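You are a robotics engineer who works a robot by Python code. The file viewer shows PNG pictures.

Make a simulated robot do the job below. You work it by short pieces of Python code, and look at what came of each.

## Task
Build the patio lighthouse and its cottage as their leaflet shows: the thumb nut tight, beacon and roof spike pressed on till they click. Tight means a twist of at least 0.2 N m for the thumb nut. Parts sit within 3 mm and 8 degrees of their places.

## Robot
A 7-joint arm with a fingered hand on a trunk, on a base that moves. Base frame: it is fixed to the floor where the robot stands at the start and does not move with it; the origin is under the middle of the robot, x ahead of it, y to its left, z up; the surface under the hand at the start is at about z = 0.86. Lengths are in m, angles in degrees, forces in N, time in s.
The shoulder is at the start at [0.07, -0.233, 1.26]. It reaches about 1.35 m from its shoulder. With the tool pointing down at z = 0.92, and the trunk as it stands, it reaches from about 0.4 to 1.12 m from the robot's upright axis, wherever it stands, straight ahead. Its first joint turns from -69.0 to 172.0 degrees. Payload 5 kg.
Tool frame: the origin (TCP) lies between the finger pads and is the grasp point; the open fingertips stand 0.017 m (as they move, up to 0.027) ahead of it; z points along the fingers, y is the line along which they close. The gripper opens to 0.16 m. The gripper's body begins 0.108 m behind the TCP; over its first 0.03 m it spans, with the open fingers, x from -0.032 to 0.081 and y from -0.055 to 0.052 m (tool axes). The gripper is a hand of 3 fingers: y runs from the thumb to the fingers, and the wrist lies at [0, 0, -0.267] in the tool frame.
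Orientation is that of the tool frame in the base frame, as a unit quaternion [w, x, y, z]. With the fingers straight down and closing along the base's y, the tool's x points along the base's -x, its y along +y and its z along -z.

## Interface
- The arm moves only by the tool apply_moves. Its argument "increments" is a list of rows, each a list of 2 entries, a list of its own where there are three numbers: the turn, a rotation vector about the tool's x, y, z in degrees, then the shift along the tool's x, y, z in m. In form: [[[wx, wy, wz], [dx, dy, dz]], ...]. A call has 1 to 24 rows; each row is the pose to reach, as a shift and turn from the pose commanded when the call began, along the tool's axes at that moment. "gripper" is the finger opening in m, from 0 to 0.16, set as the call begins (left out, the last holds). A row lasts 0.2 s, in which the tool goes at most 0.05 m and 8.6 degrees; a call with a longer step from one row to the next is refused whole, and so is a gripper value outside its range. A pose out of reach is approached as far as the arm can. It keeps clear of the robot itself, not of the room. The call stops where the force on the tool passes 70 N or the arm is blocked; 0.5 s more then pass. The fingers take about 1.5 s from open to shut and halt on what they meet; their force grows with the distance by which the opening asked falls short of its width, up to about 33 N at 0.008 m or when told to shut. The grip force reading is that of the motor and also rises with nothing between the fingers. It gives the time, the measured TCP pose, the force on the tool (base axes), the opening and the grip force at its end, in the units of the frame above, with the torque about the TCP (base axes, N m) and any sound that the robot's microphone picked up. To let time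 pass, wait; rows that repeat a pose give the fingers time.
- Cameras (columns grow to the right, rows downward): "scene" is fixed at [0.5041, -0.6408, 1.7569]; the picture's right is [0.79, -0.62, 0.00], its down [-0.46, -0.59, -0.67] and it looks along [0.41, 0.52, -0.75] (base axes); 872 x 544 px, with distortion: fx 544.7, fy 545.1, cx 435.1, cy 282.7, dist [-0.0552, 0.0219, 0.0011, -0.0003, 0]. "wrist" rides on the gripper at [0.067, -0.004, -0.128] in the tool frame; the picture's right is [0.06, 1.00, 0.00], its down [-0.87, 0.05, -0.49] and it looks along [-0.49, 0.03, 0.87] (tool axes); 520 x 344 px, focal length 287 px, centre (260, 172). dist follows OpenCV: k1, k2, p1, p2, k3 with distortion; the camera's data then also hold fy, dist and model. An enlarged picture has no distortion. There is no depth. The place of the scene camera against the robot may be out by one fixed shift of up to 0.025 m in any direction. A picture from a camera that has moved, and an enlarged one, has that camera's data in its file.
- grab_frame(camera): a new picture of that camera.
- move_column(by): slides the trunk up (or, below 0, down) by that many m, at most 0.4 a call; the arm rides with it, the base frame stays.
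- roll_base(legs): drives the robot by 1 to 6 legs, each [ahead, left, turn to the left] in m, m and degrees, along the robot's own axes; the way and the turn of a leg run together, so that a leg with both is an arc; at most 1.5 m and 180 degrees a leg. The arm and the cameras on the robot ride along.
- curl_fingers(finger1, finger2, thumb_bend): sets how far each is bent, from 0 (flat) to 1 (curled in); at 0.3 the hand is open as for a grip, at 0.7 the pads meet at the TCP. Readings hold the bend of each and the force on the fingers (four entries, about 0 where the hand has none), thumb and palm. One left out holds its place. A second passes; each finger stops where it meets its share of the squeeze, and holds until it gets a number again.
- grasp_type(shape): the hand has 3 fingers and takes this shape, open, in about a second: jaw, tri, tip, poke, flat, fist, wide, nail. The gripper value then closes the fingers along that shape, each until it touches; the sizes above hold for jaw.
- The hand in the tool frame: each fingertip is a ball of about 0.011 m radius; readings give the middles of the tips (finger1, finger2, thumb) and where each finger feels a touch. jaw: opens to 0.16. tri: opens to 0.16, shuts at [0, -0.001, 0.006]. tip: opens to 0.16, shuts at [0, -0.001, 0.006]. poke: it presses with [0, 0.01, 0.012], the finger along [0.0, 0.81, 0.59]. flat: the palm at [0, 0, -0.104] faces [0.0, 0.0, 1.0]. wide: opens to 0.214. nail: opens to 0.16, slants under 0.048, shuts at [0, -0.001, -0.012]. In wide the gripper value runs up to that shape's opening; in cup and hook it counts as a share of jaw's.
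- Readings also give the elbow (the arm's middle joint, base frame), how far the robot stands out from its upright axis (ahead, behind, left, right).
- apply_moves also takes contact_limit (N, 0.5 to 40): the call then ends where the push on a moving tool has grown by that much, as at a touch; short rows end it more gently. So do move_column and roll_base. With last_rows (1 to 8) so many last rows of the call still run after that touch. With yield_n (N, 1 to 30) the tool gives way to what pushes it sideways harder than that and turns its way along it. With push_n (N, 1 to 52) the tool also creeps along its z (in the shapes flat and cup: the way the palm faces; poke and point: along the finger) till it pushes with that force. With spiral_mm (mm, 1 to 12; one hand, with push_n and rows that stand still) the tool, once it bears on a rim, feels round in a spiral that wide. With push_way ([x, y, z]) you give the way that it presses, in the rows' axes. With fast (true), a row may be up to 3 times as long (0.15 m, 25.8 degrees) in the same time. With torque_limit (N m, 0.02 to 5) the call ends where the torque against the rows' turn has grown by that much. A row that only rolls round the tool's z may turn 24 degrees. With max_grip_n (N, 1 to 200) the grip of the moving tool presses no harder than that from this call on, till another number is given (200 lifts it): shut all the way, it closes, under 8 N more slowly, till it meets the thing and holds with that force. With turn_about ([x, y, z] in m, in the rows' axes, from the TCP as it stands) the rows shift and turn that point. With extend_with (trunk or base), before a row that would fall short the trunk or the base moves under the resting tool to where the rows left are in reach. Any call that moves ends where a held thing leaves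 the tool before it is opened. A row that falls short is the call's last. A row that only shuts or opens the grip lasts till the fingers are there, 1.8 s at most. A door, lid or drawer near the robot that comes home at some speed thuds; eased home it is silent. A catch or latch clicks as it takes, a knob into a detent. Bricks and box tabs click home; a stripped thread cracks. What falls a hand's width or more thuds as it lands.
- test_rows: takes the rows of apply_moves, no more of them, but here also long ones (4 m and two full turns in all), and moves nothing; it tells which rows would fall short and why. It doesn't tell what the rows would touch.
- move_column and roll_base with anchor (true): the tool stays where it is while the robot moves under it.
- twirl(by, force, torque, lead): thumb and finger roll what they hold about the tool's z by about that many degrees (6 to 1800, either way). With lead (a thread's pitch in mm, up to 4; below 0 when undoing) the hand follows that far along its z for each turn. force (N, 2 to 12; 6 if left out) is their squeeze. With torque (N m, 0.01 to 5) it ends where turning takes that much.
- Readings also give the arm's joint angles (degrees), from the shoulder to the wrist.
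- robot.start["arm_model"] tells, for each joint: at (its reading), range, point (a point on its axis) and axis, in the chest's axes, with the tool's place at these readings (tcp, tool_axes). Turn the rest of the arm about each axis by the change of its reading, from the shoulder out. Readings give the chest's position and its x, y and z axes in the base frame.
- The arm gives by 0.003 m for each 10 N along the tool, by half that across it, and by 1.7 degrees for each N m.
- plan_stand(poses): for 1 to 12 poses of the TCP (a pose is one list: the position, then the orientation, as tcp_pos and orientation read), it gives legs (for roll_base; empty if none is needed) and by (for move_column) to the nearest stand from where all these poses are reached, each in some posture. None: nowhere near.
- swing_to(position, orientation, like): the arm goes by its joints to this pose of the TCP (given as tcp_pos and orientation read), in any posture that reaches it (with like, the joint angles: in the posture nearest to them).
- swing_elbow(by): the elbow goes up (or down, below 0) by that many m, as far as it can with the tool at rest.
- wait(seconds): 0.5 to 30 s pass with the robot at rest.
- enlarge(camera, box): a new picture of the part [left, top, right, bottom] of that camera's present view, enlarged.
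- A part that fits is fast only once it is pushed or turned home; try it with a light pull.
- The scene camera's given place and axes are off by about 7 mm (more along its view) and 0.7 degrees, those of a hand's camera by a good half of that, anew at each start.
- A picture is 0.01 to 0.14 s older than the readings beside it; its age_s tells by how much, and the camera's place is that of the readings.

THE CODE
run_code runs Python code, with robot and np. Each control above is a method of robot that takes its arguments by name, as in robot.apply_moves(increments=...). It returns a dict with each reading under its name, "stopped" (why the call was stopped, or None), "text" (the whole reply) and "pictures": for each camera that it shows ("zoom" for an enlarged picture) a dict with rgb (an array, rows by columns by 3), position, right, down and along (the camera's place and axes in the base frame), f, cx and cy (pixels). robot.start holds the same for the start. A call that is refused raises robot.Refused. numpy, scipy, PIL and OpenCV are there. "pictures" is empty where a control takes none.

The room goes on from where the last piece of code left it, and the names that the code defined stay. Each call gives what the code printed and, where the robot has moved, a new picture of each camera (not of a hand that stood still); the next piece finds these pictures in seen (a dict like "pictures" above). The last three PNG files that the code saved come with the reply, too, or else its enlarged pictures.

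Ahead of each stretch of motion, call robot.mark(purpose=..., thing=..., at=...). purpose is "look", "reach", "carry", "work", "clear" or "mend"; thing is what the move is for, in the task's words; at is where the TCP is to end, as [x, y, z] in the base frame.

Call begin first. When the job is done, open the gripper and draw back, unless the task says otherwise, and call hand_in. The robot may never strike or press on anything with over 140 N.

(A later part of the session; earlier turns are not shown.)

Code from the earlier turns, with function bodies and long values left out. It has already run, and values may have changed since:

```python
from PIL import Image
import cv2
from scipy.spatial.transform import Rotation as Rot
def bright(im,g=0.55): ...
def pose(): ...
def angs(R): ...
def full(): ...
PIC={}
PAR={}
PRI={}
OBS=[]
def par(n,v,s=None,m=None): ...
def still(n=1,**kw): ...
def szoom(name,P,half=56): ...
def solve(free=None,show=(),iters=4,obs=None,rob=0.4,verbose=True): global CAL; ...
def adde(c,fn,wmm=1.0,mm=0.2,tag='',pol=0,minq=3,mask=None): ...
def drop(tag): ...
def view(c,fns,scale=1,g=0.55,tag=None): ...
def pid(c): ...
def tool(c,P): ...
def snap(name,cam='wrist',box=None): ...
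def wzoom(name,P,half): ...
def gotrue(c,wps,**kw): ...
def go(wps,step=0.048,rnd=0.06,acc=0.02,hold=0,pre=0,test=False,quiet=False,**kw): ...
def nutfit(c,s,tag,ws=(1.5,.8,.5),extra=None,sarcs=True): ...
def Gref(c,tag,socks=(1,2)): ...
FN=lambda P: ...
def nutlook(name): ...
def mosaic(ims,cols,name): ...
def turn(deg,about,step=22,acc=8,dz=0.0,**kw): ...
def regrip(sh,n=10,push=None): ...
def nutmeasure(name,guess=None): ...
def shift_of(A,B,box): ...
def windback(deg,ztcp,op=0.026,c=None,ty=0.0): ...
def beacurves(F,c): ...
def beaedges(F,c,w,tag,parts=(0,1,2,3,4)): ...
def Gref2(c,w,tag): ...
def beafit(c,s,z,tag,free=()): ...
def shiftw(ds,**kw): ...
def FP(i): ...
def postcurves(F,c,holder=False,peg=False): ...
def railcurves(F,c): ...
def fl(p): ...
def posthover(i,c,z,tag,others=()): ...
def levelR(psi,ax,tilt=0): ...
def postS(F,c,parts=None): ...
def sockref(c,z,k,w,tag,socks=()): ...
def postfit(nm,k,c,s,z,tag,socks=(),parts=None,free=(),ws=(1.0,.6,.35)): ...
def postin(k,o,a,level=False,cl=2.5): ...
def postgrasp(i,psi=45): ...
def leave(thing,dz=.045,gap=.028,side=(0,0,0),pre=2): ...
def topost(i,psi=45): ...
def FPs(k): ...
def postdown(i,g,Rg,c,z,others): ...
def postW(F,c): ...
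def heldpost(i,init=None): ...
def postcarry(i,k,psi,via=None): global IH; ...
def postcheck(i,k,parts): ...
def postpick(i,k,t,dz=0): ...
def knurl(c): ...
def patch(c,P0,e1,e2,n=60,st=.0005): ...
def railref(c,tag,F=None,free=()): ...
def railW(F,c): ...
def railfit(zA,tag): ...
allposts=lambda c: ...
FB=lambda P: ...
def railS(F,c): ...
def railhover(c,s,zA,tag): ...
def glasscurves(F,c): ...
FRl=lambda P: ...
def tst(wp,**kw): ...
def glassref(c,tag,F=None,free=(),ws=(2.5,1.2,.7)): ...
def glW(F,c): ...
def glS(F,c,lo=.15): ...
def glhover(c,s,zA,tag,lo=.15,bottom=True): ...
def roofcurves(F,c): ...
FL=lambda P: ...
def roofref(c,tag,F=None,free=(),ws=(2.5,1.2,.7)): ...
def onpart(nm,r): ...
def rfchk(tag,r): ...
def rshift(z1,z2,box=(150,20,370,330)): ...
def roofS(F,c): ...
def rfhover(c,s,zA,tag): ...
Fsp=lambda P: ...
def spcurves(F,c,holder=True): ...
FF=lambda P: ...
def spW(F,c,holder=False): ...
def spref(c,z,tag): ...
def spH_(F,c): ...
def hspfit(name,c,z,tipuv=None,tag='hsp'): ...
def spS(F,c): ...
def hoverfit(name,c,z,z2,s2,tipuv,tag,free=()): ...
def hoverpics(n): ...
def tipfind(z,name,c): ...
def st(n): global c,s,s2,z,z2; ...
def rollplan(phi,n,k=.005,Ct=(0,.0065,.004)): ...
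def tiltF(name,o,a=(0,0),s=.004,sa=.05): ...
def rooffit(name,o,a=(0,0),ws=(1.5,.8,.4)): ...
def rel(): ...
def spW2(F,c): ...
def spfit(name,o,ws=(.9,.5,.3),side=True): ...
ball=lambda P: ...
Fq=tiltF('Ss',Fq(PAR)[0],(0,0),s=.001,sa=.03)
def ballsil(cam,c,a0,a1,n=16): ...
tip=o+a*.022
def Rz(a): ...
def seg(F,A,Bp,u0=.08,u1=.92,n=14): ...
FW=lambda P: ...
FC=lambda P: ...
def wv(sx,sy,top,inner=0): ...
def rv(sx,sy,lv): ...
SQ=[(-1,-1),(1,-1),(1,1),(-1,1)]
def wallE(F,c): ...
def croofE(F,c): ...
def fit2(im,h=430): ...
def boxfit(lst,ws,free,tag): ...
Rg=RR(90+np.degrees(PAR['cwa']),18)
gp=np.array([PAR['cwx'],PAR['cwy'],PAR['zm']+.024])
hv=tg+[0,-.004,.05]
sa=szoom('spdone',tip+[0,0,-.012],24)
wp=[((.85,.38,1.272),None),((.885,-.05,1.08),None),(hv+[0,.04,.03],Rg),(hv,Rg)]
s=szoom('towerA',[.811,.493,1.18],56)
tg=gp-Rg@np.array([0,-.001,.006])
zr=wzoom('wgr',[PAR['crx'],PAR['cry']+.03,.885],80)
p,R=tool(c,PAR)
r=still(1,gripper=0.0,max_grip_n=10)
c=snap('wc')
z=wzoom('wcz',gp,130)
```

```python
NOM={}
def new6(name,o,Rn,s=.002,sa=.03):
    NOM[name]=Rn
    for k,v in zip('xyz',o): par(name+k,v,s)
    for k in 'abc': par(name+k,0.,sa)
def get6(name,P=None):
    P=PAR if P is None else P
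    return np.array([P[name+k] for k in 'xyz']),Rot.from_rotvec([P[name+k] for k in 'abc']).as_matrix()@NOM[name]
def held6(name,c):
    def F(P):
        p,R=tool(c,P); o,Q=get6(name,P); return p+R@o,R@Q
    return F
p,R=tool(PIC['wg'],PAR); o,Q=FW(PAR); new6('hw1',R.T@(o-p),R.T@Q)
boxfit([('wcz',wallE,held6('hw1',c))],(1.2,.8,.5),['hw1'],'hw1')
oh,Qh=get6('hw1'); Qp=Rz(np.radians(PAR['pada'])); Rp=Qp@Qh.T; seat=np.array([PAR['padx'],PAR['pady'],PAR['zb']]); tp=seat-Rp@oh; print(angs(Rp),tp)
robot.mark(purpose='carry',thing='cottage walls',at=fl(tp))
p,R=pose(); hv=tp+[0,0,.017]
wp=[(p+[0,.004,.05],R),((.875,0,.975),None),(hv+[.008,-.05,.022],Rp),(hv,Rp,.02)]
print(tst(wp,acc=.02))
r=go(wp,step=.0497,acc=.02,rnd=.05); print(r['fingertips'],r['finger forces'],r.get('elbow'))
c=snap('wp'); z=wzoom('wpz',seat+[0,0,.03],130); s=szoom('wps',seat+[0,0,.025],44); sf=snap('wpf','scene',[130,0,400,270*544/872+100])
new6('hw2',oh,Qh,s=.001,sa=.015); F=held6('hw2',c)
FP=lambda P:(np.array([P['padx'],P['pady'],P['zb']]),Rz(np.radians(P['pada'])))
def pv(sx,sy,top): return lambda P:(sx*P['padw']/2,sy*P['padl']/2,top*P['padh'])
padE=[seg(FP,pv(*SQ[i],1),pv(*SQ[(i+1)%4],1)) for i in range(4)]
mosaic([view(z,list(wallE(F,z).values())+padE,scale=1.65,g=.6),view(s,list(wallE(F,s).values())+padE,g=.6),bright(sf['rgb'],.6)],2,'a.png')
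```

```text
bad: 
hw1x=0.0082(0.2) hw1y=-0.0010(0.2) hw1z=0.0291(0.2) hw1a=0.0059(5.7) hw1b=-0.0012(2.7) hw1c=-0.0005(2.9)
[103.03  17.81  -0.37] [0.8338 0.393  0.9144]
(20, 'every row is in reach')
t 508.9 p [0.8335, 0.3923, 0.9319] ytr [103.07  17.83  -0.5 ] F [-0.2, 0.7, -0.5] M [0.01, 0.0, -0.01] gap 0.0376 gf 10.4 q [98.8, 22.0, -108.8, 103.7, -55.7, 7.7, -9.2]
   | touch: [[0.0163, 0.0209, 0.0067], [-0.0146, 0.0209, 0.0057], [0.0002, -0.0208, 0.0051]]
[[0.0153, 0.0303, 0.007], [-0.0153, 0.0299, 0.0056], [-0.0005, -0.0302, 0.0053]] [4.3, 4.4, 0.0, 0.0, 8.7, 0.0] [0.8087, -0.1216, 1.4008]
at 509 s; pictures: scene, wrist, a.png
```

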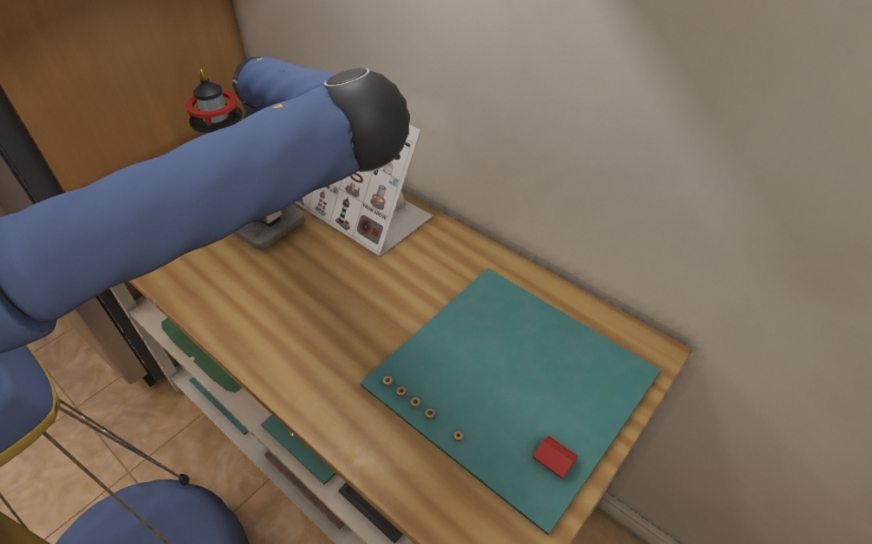

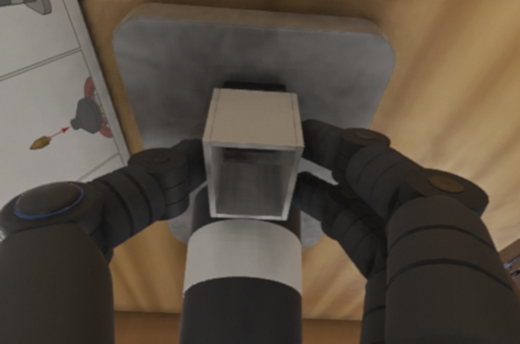

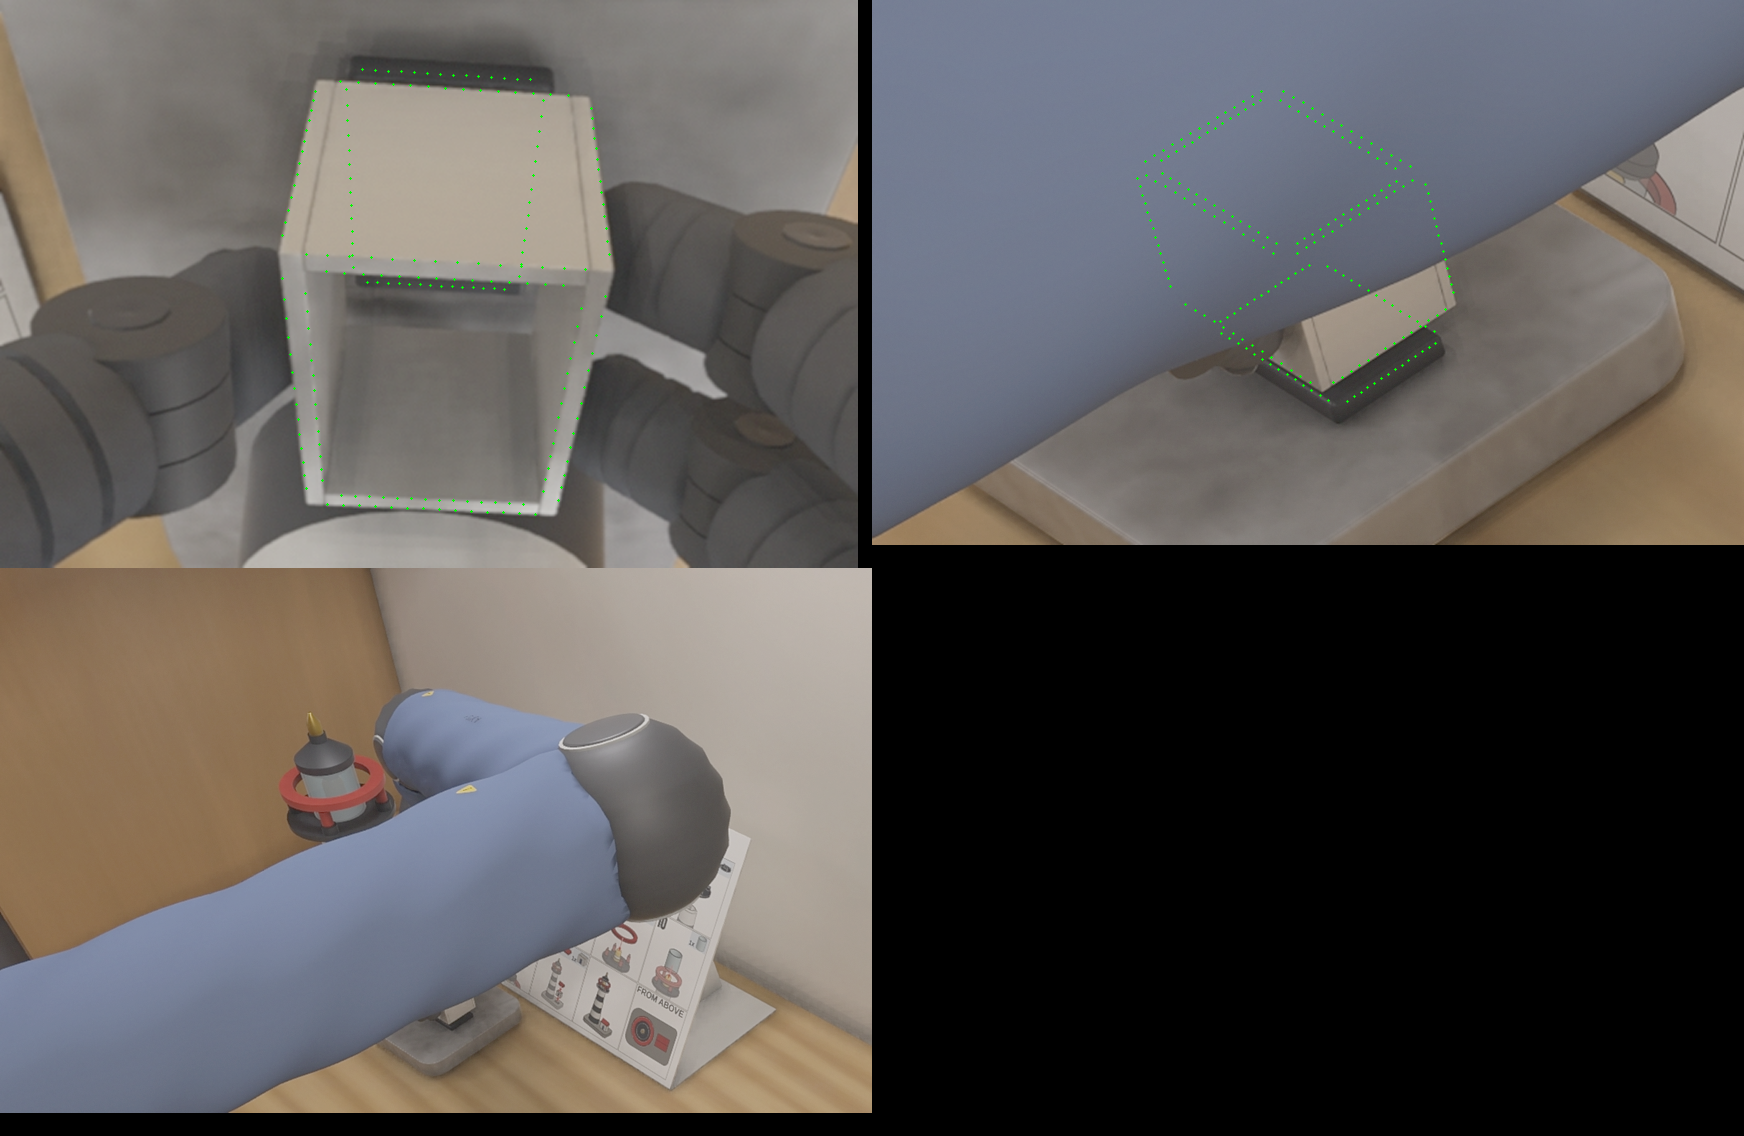

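```python
par('padl0',.0495,.001); par('padw0',.0352,.001)
def pv(sx,sy,top): return lambda P:(sx*(P['padw'] if top else P['padw0'])/2,sy*(P['padl'] if top else P['padl0'])/2,top*P['padh'])
def pe(i,top,u0=.1,u1=.9): return seg(FP,pv(*SQ[i],top),pv(*SQ[(i+1)%4],top),u0,u1)
sp=PIC['padS']
def wfit(name,c,z,s,ws=(1.5,.9,.5),free=()):
    F=held6(name,c)
    for i in range(3): PRI[pid(c)+str(i)]=(0,.0015)
    for w in ws:
        drop(name); drop('pS')
        for i,t in [(0,0),(3,0),(1,1),(2,1)]: adde(sp,pe(i,t),w,tag='pS%d'%i,minq=2)
        for k,f in wallE(F,z).items(): adde(z,f,min(w,.8),tag=name+k,minq=2)
        adde(z,pe(0,0),w,tag=name+'p0',minq=2); adde(z,pe(2,1),w,tag=name+'p2',minq=2)
        adde(z,seg(FP,pv(-1,-1,0),pv(-1,-1,1),.1,.9,5),w,tag=name+'p3',minq=2); adde(z,seg(FP,pv(1,-1,0),pv(1,-1,1),.1,.9,5),w,tag=name+'p4',minq=2)
        adde(s,seg(F,wv(-1,-1,0),wv(1,-1,0)),w,tag=name+'s0',minq=2); adde(s,seg(F,wv(-1,-1,0),wv(-1,1,0),.04,.4,8),w,tag=name+'s1',minq=2); adde(s,seg(F,wv(1,-1,0),wv(1,-1,1),.04,.3,6),w,tag=name+'s2',minq=2)
        solve(free=[name,pid(c)]+list(free),show=[name,pid(c)]+list(free) if w==ws[-1] else (),verbose=w==ws[-1])
    o,Q=F(PAR); op,Qp=FP(PAR); print('walls-pad (pad axes, mm)',(Qp.T@(o-op)*1e3).round(2),'rot',Rot.from_matrix(Qp.T@Q).as_rotvec(degrees=True).round(2))
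    E=[pe(i,t) for i in range(4) for t in (0,1)]
    mosaic([view(z,list(wallE(F,z).values())+E,scale=1.65,g=.6),view(s,list(wallE(F,s).values())+E,g=.6),view(sp,E,g=.5)],2,'a.png')
    return o,Q
o,Q=wfit('hw2',c,z,s,free=['padl0','padw0'])
```

```text
bad: hw2p2:0.42
q149_0=-0.0000(0.1) q149_1=0.0007(0.3) q149_2=-0.0016(0.3) q149_3=-0.0009(1.2) q149_4=-0.0003(1.2) q149_5=0.0000(1.2) hw2x=0.0083(0.1) hw2y=-0.0010(0.2) hw2z=0.0288(0.2) hw2a=0.0046(5.2) hw2b=0.0016(2.6) hw2c=-0.0003(2.8) padl0=0.0471(0.3) padw0=0.0357(0.3)
walls-pad (pad axes, mm) [-1.15 -0.33 15.82] rot [-0.25  0.02 -0.06]
at 509 s; pictures: a.png
```

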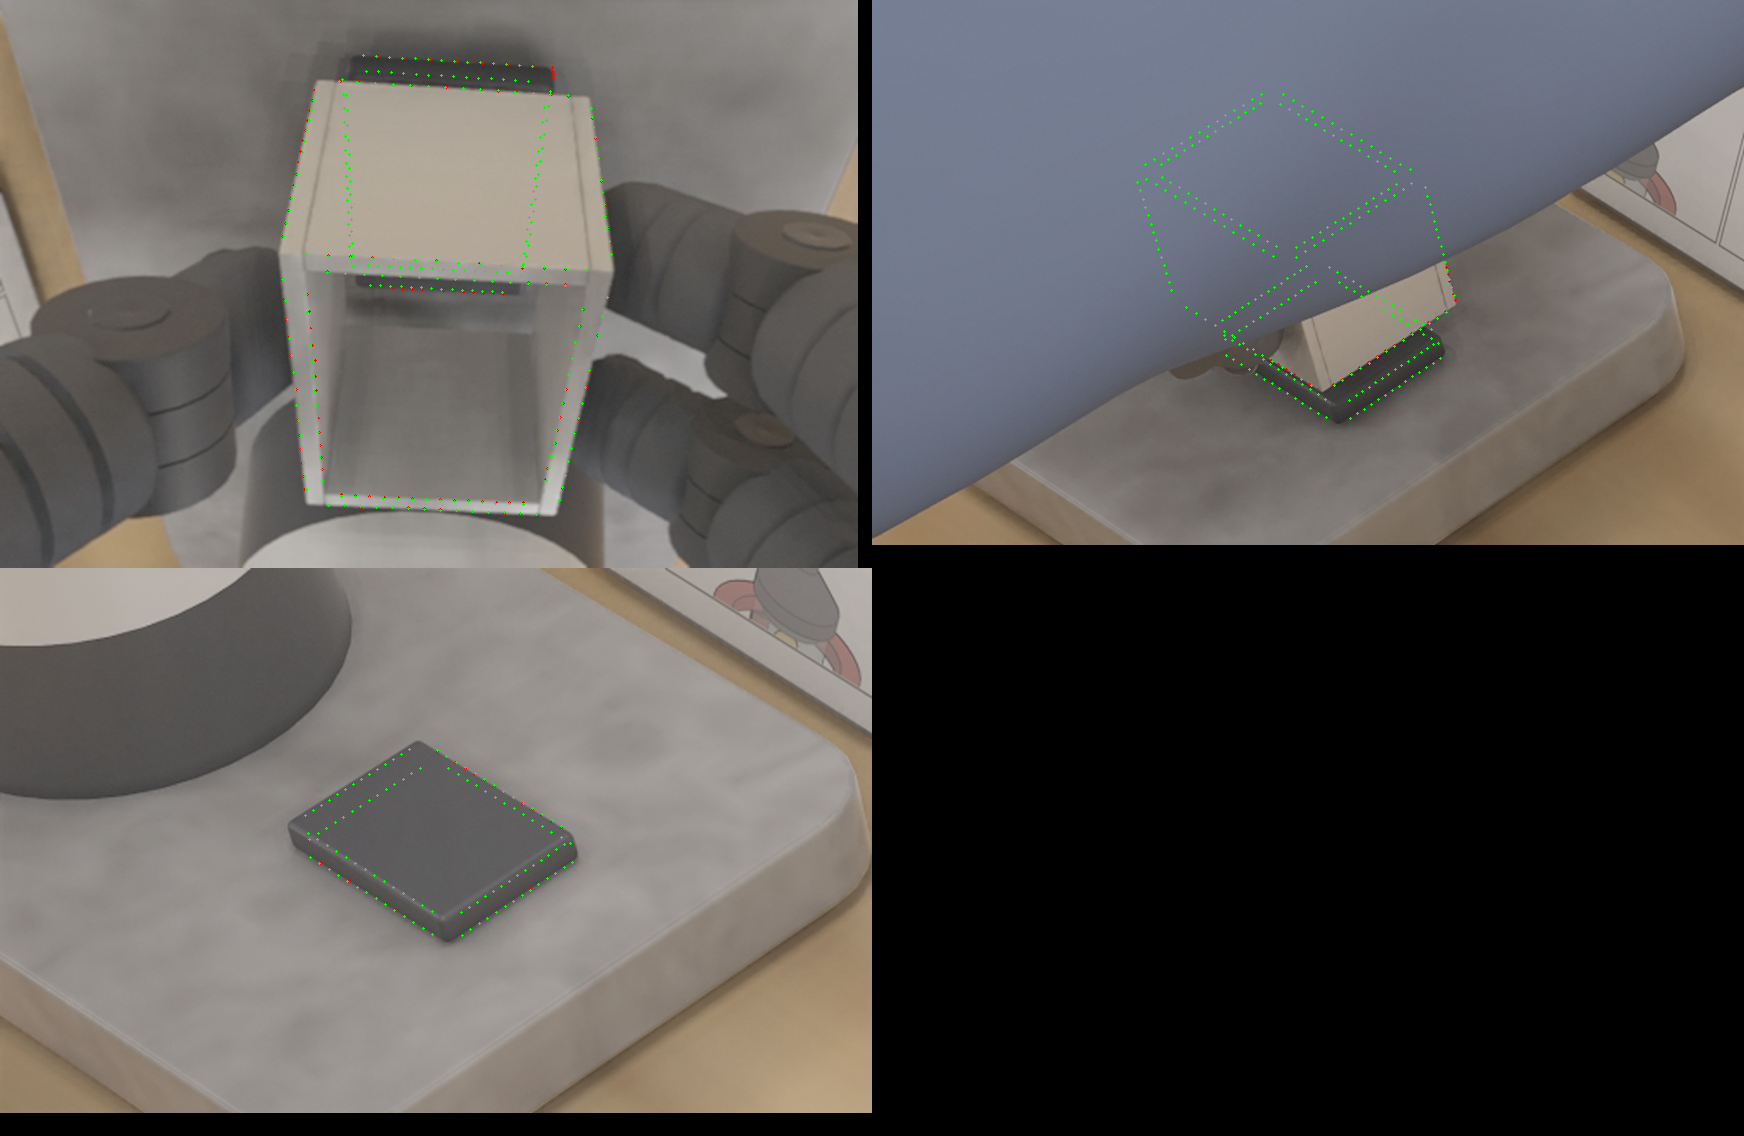

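```python
zz=wzoom('wpzz',seat+[0.005,-.012,.005],75)
E=[pe(i,t) for i in range(4) for t in (0,1)]
im=view(zz,list(wallE(held6('hw2',c),zz).values())+E,scale=3,g=.45); Image.fromarray(im).save('a.png')
print([ (o_['tag']) for o_ in OBS if 'padx' in o_.get('deps',())])
```

```text
['p1', 'p1', 'p2', 'p2', 'p3', 'p3', 'p4', 'p4', 'pS0', 'pS3', 'pS1', 'hw2p0', 'hw2p2', 'hw2p3']
at 509 s; pictures: a.png
```

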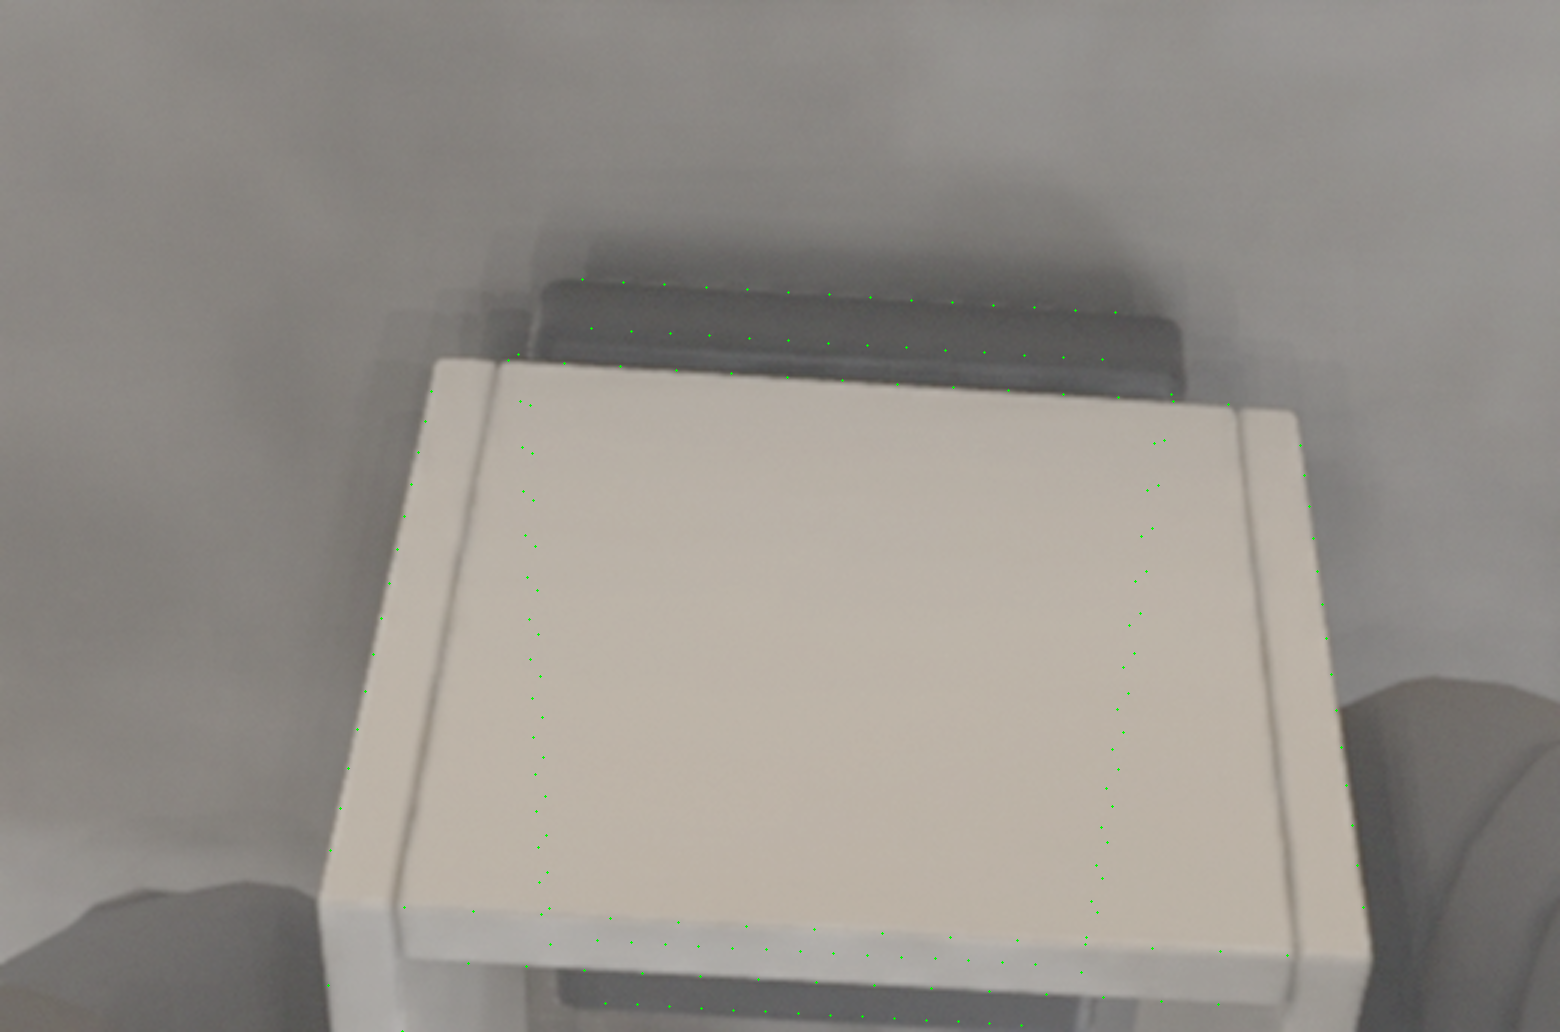

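```python
Qp=FP(PAR)[1]; d=Qp@np.array([.0005,.0002,0])
r=shiftw([d+[0,0,-h] for h in (.003,.007,.0105,.013,.015,.0165,.018)],contact_limit=3.0); print(r['fingertips'],r['finger forces'])
c=snap('wq'); z=wzoom('wqz',seat+[0,0,.02],130); s=szoom('wqs',seat+[0,0,.015],44)
oh,Qh=get6('hw2'); new6('hw3',oh,Qh,s=.001,sa=.015); F=held6('hw3',c); E=[pe(i,t) for i in range(4) for t in (0,1)]
mosaic([view(z,list(wallE(F,z).values())+E,scale=1.65,g=.6),view(s,list(wallE(F,s).values())+E,g=.6)],2,'a.png')
o,Q=F(PAR); print((Qp.T@(o-seat)*1e3).round(2))
```

```text
t 510.3 p [0.8353, 0.3921, 0.9223] ytr [103.06  17.74  -0.43] F [0.1, 1.0, 1.0] M [0.0, 0.02, 0.0] gap 0.0377 gf 10.0 q [98.1, 22.0, -109.0, 103.4, -55.4, 7.1, -9.7]
   | touch: [[0.0147, 0.0209, 0.0057], [-0.0148, 0.0213, 0.0055], [-0.0004, -0.0212, 0.0044]]
   | stopped in row 5: the force on the tool changed by as much as was asked; the commanded pose now lies on the row's line, as far along as the tool got
[[0.0146, 0.0289, 0.0054], [-0.015, 0.0289, 0.0062], [-0.0005, -0.0302, 0.0053]] [4.7, 4.7, 0.0, 0.0, 9.7, 0.1]
[ 0.05 -0.5   7.98]
at 510 s; pictures: scene, wrist, a.png
```

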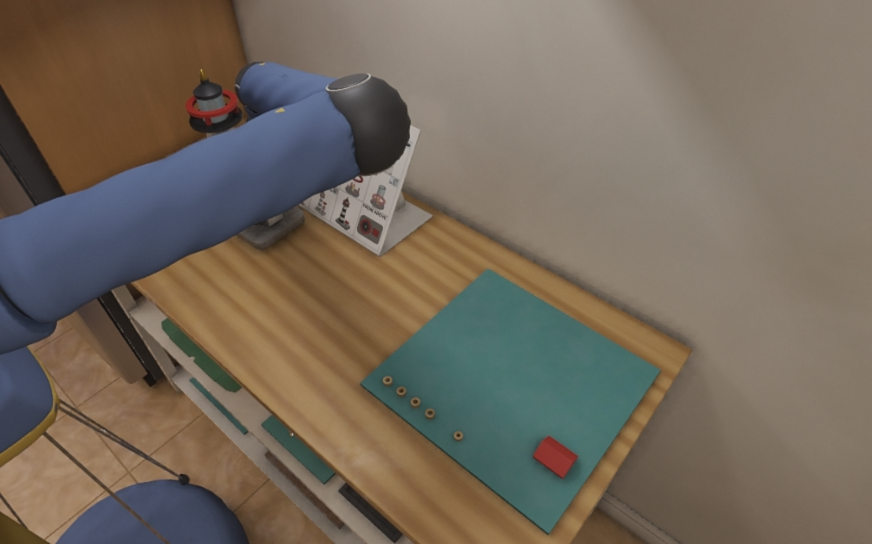

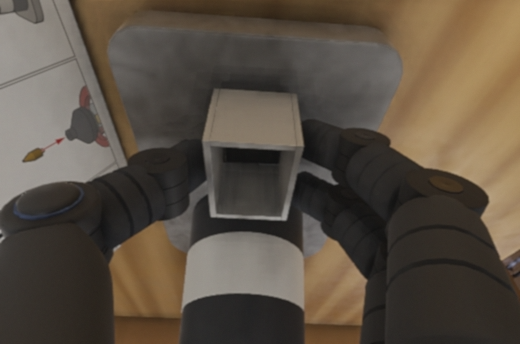

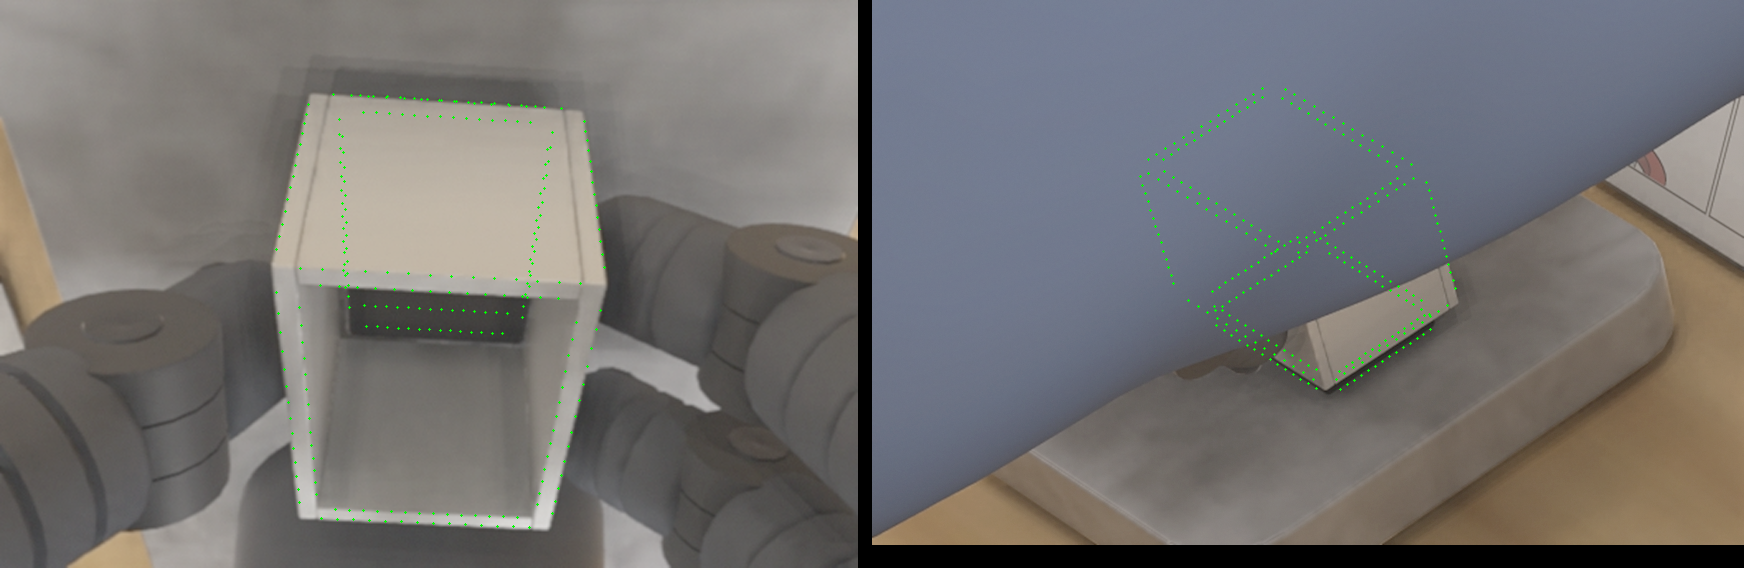

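```python
full()
zz=wzoom('wqzz',seat+[-0.005,.02,.006],50); s3=szoom('wqs3',seat+[-.005,-.025,.005],22)
def ie(F,i,u0=.08,u1=.92): return seg(F,wv(*SQ[i],0,1),wv(*SQ[(i+1)%4],0,1),u0,u1)
Image.fromarray(cv2.resize(bright(zz['rgb'],.4),None,fx=3,fy=3,interpolation=cv2.INTER_CUBIC)).save('a.png')
Image.fromarray(bright(s3['rgb'],.5)).save('b.png')
```

```text
clock: 510.3
tcp_pos: [0.8353, 0.3921, 0.9223]
orientation: [-0.093, 0.773, -0.615, -0.123]
wrist_force: [0.1, 1.0, 1.0]
wrist_torque: [0.0, 0.02, 0.0]
finger_gap: 0.0377
grasp_force: 10.0
shape: jaw
bend: [0.61, 0.61, 0.61]
finger forces: [4.7, 4.7, 0.0, 0.0, 9.7, 0.1]
fingertips: [[0.0146, 0.0289, 0.0054], [-0.015, 0.0289, 0.0062], [-0.0005, -0.0302, 0.0053]]
touch: [[0.0147, 0.0209, 0.0057], [-0.0148, 0.0213, 0.0055], [-0.0004, -0.0212, 0.0044]]
joint angles: [98.1, 22.0, -109.0, 103.4, -55.4, 7.1, -9.7]
elbow: [0.8115, -0.1182, 1.3933]
joints allow a turn about the tool's z of: [190.0, -180.0]
trunk travel left (down, up): [-0.719, 0.221]
robot x, y, heading: [0.143, 0.1704, 10.9]
stands out: [0.805, 0.28, 0.28, 0.498]
chest position: [0.1497, 0.1669, 1.3293]
chest axes: [[0.9817, 0.1902, -0.005], [-0.1902, 0.9817, 0.0026], [0.0054, -0.0016, 1.0]]
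stopped in row 5: the force on the tool changed by as much as was asked; the commanded pose now lies on the row's line, as far along as the tool got
at 510 s; pictures: a.png, b.png
```

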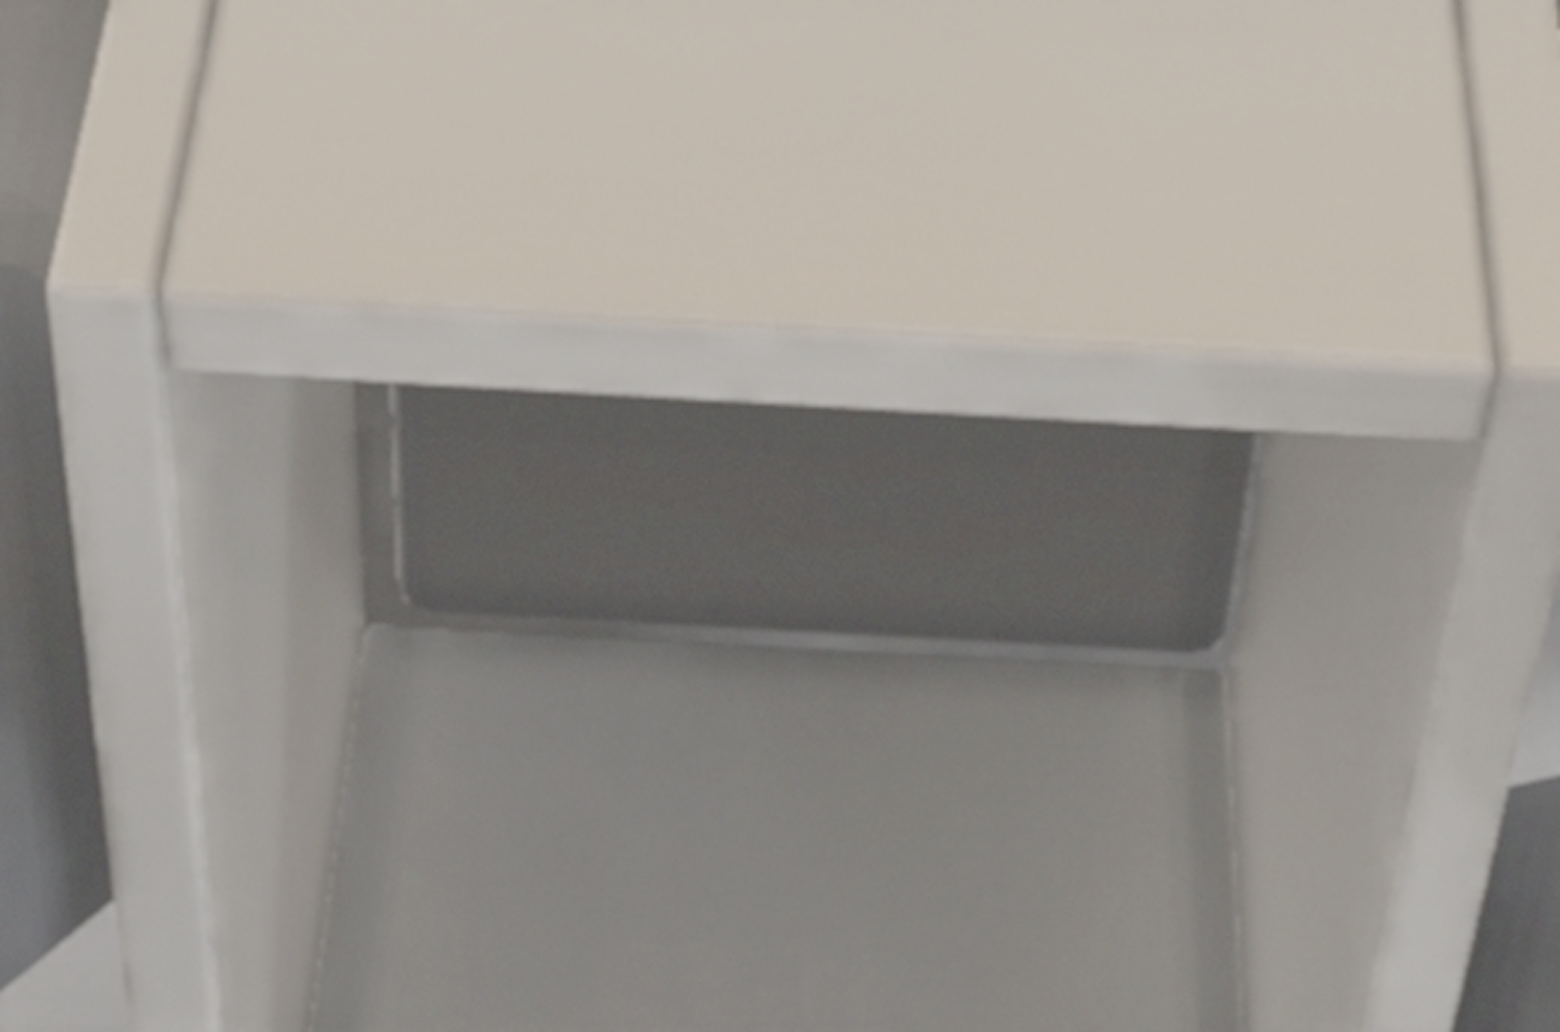

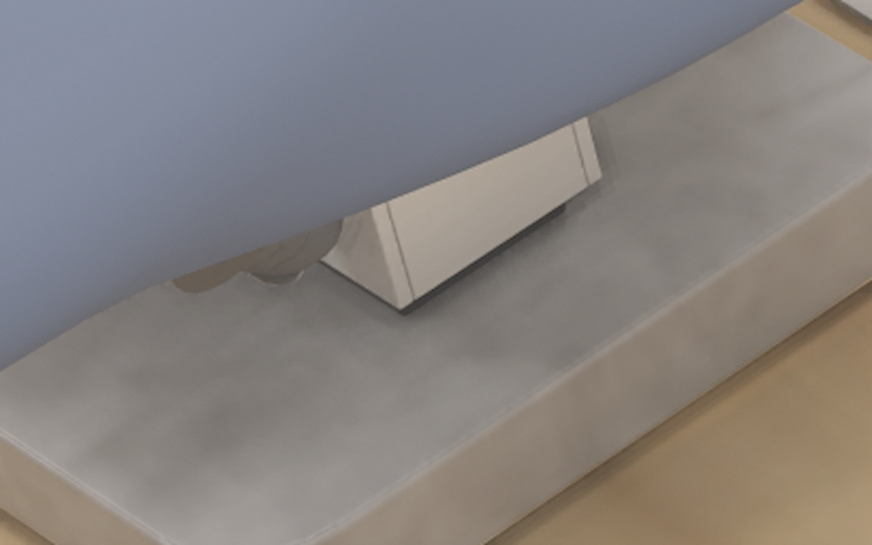

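```python
d=Qp@np.array([-.0009,0,0])
r=shiftw([d+[0,0,-h] for h in (-.0004,0,.002,.004,.006,.008)],contact_limit=3.0); print(r['fingertips'],r['finger forces'])
c=snap('wr'); z=wzoom('wrz',seat+[0,0,.02],130); s=szoom('wrs',seat+[0,0,.015],44)
zz=wzoom('wrzz',seat+[-0.005,.02,.006],50); s3=szoom('wrs3',seat+[-.005,-.025,.005],22)
F=held6('hw3',c)
mosaic([view(z,list(wallE(F,z).values()),scale=1.65,g=.6),view(s,list(wallE(F,s).values()),g=.6),cv2.resize(bright(zz['rgb'],.4),None,fx=1.65,fy=1.65,interpolation=cv2.INTER_CUBIC),bright(s3['rgb'],.5)],2,'a.png')
o,Q=F(PAR); print((Qp.T@(o-seat)*1e3).round(2))
```

```text
t 511.8 p [0.8344, 0.3926, 0.9213] ytr [103.06  17.74  -0.43] F [-0.1, 1.2, -0.4] M [0.02, 0.04, -0.02] gap 0.0377 gf 10.2 q [98.0, 22.0, -108.9, 103.5, -55.4, 7.0, -9.7]
   | touch: [[0.0151, 0.0215, 0.0062], [-0.0152, 0.0208, 0.0059], [0.0, -0.0208, 0.005]]
   | stopped in row 5: the force on the tool changed by as much as was asked; the commanded pose now lies on the row's line, as far along as the tool got
[[0.0146, 0.0289, 0.0054], [-0.015, 0.0289, 0.0062], [-0.0005, -0.0302, 0.0053]] [4.7, 4.9, 0.0, 0.1, 9.8, 0.1]
[-0.62  0.24  6.66]
at 512 s; pictures: scene, wrist, a.png
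```

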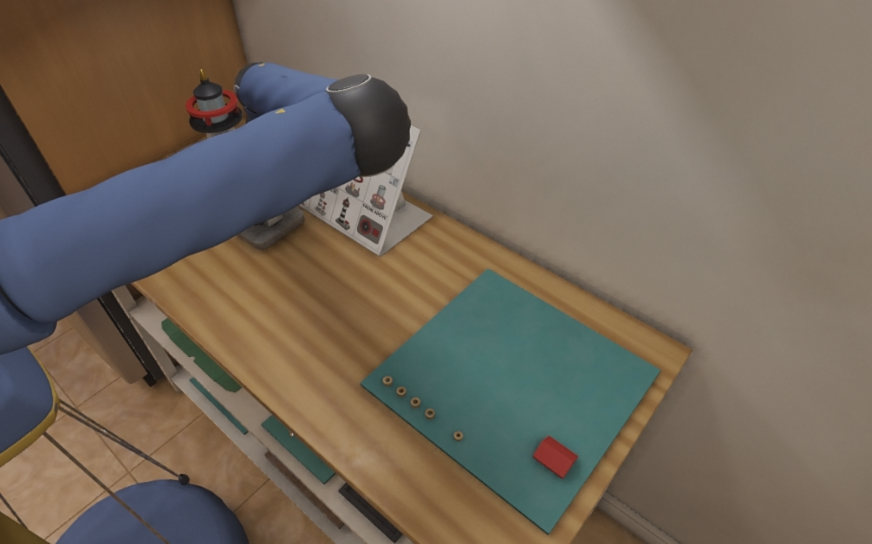

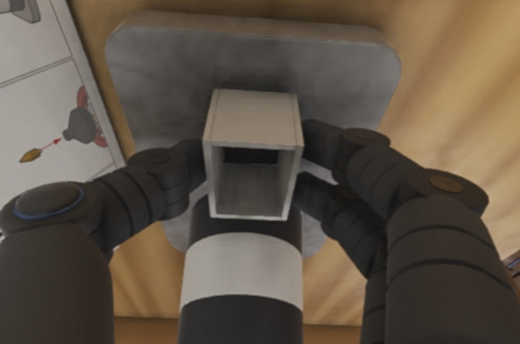

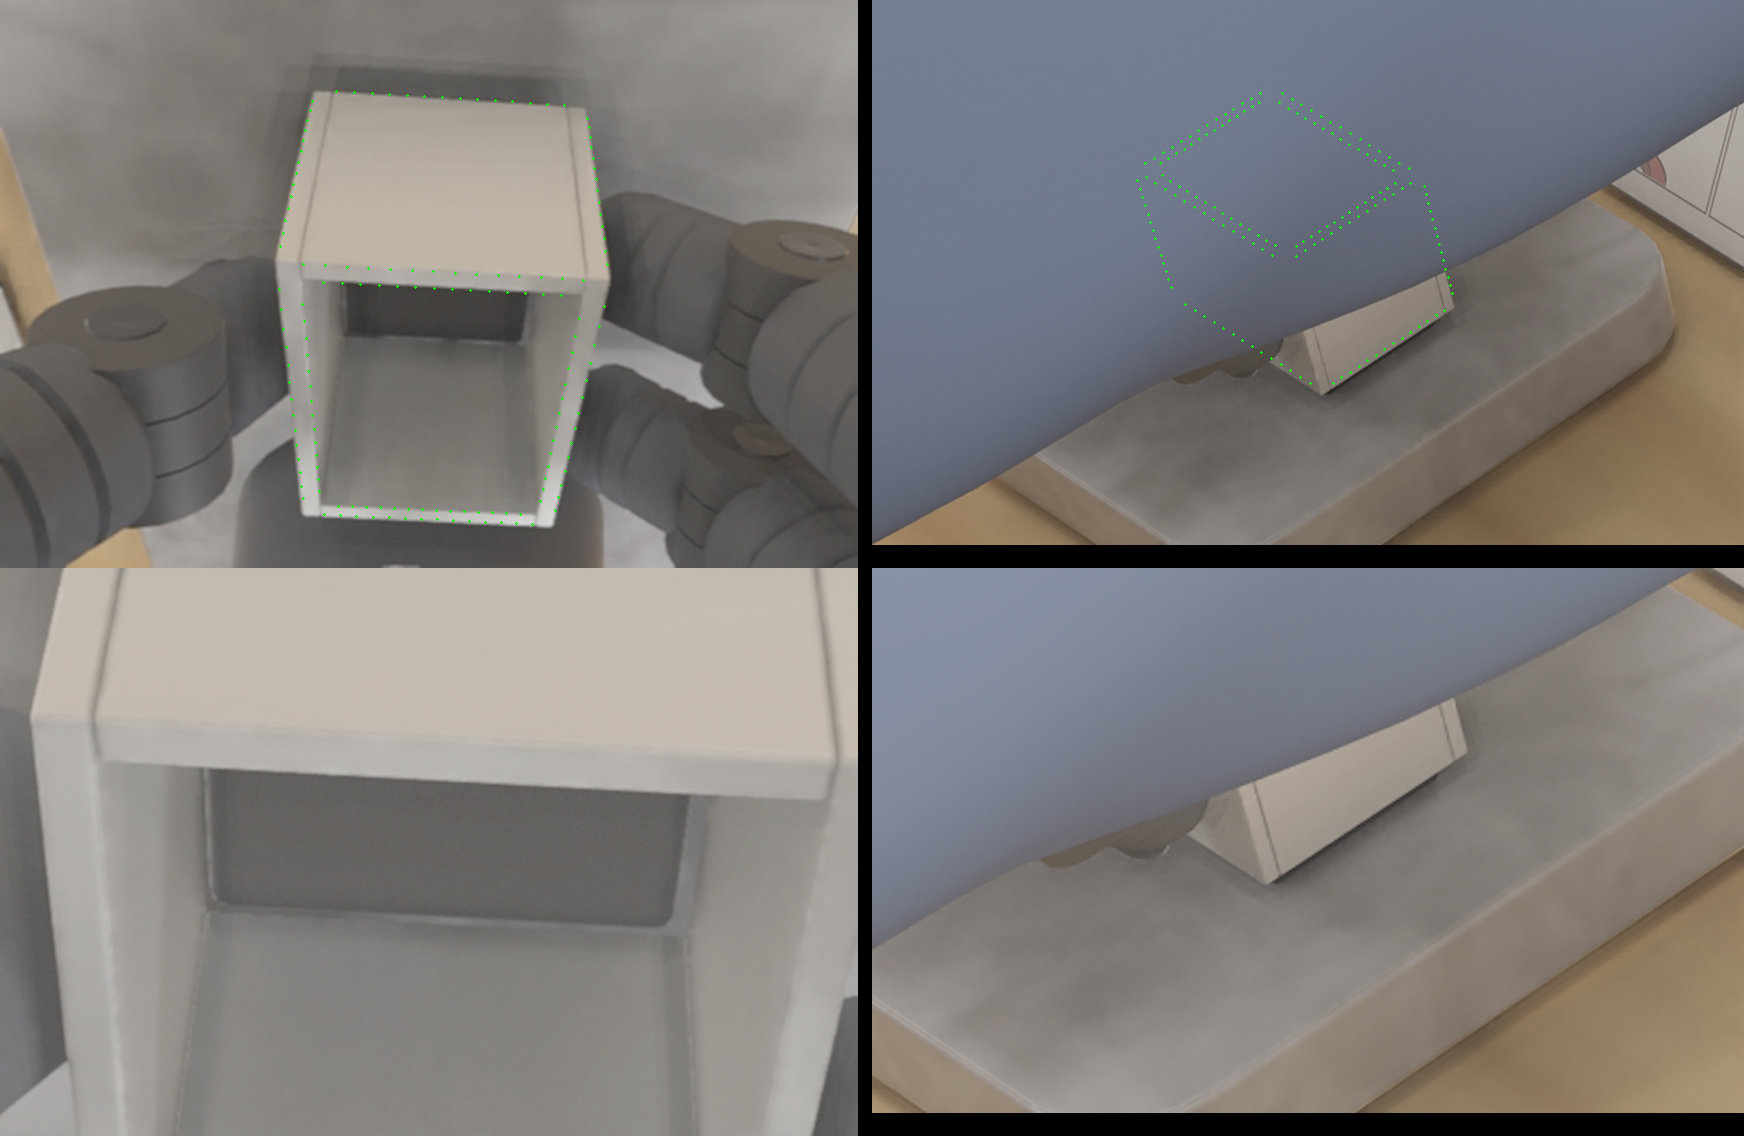

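```python
d=Qp@np.array([.0002,.0008,0])
r=shiftw([d+[0,0,-h] for h in (-.0003,0,.002,.004,.006,.008)],contact_limit=3.0); print(r['fingertips'],r['finger forces'])
def wlook(n):
    global c,z,s,zz,s3
    c=snap(n); z=wzoom(n+'z',seat+[0,0,.02],130); s=szoom(n+'s',seat+[0,0,.015],44)
    zz=wzoom(n+'zz',seat+[-0.005,.02,.006],50); s3=szoom(n+'s3',seat+[-.005,-.025,.005],22)
    F=held6('hw3',c)
    mosaic([view(z,list(wallE(F,z).values()),scale=1.65,g=.6),view(s,list(wallE(F,s).values()),g=.6),cv2.resize(bright(zz['rgb'],.4),None,fx=1.65,fy=1.65,interpolation=cv2.INTER_CUBIC),bright(s3['rgb'],.5)],2,'a.png')
    o,Q=F(PAR); print((Qp.T@(o-seat)*1e3).round(2))
wlook('ws')
```

```text
t 513.9 p [0.8338, 0.3936, 0.9143] ytr [103.06  17.74  -0.43] F [0.3, 0.1, 0.7] M [0.01, -0.04, -0.02] gap 0.0378 gf 10.2 q [97.5, 21.9, -109.0, 103.2, -55.3, 6.6, -9.9]
   | touch: [[0.0151, 0.0212, 0.0066], [-0.0153, 0.0208, 0.0064], [-0.0001, -0.0205, 0.005]]
   | stopped in row 6: the force on the tool changed by as much as was asked; the commanded pose now lies on the row's line, as far along as the tool got
[[0.0146, 0.0289, 0.0054], [-0.015, 0.0289, 0.0062], [-0.0005, -0.0302, 0.0053]] [4.8, 4.9, 0.0, 0.1, 10.1, 0.0]
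[-0.79  1.07  0.46]
at 514 s; pictures: scene, wrist, a.png
```

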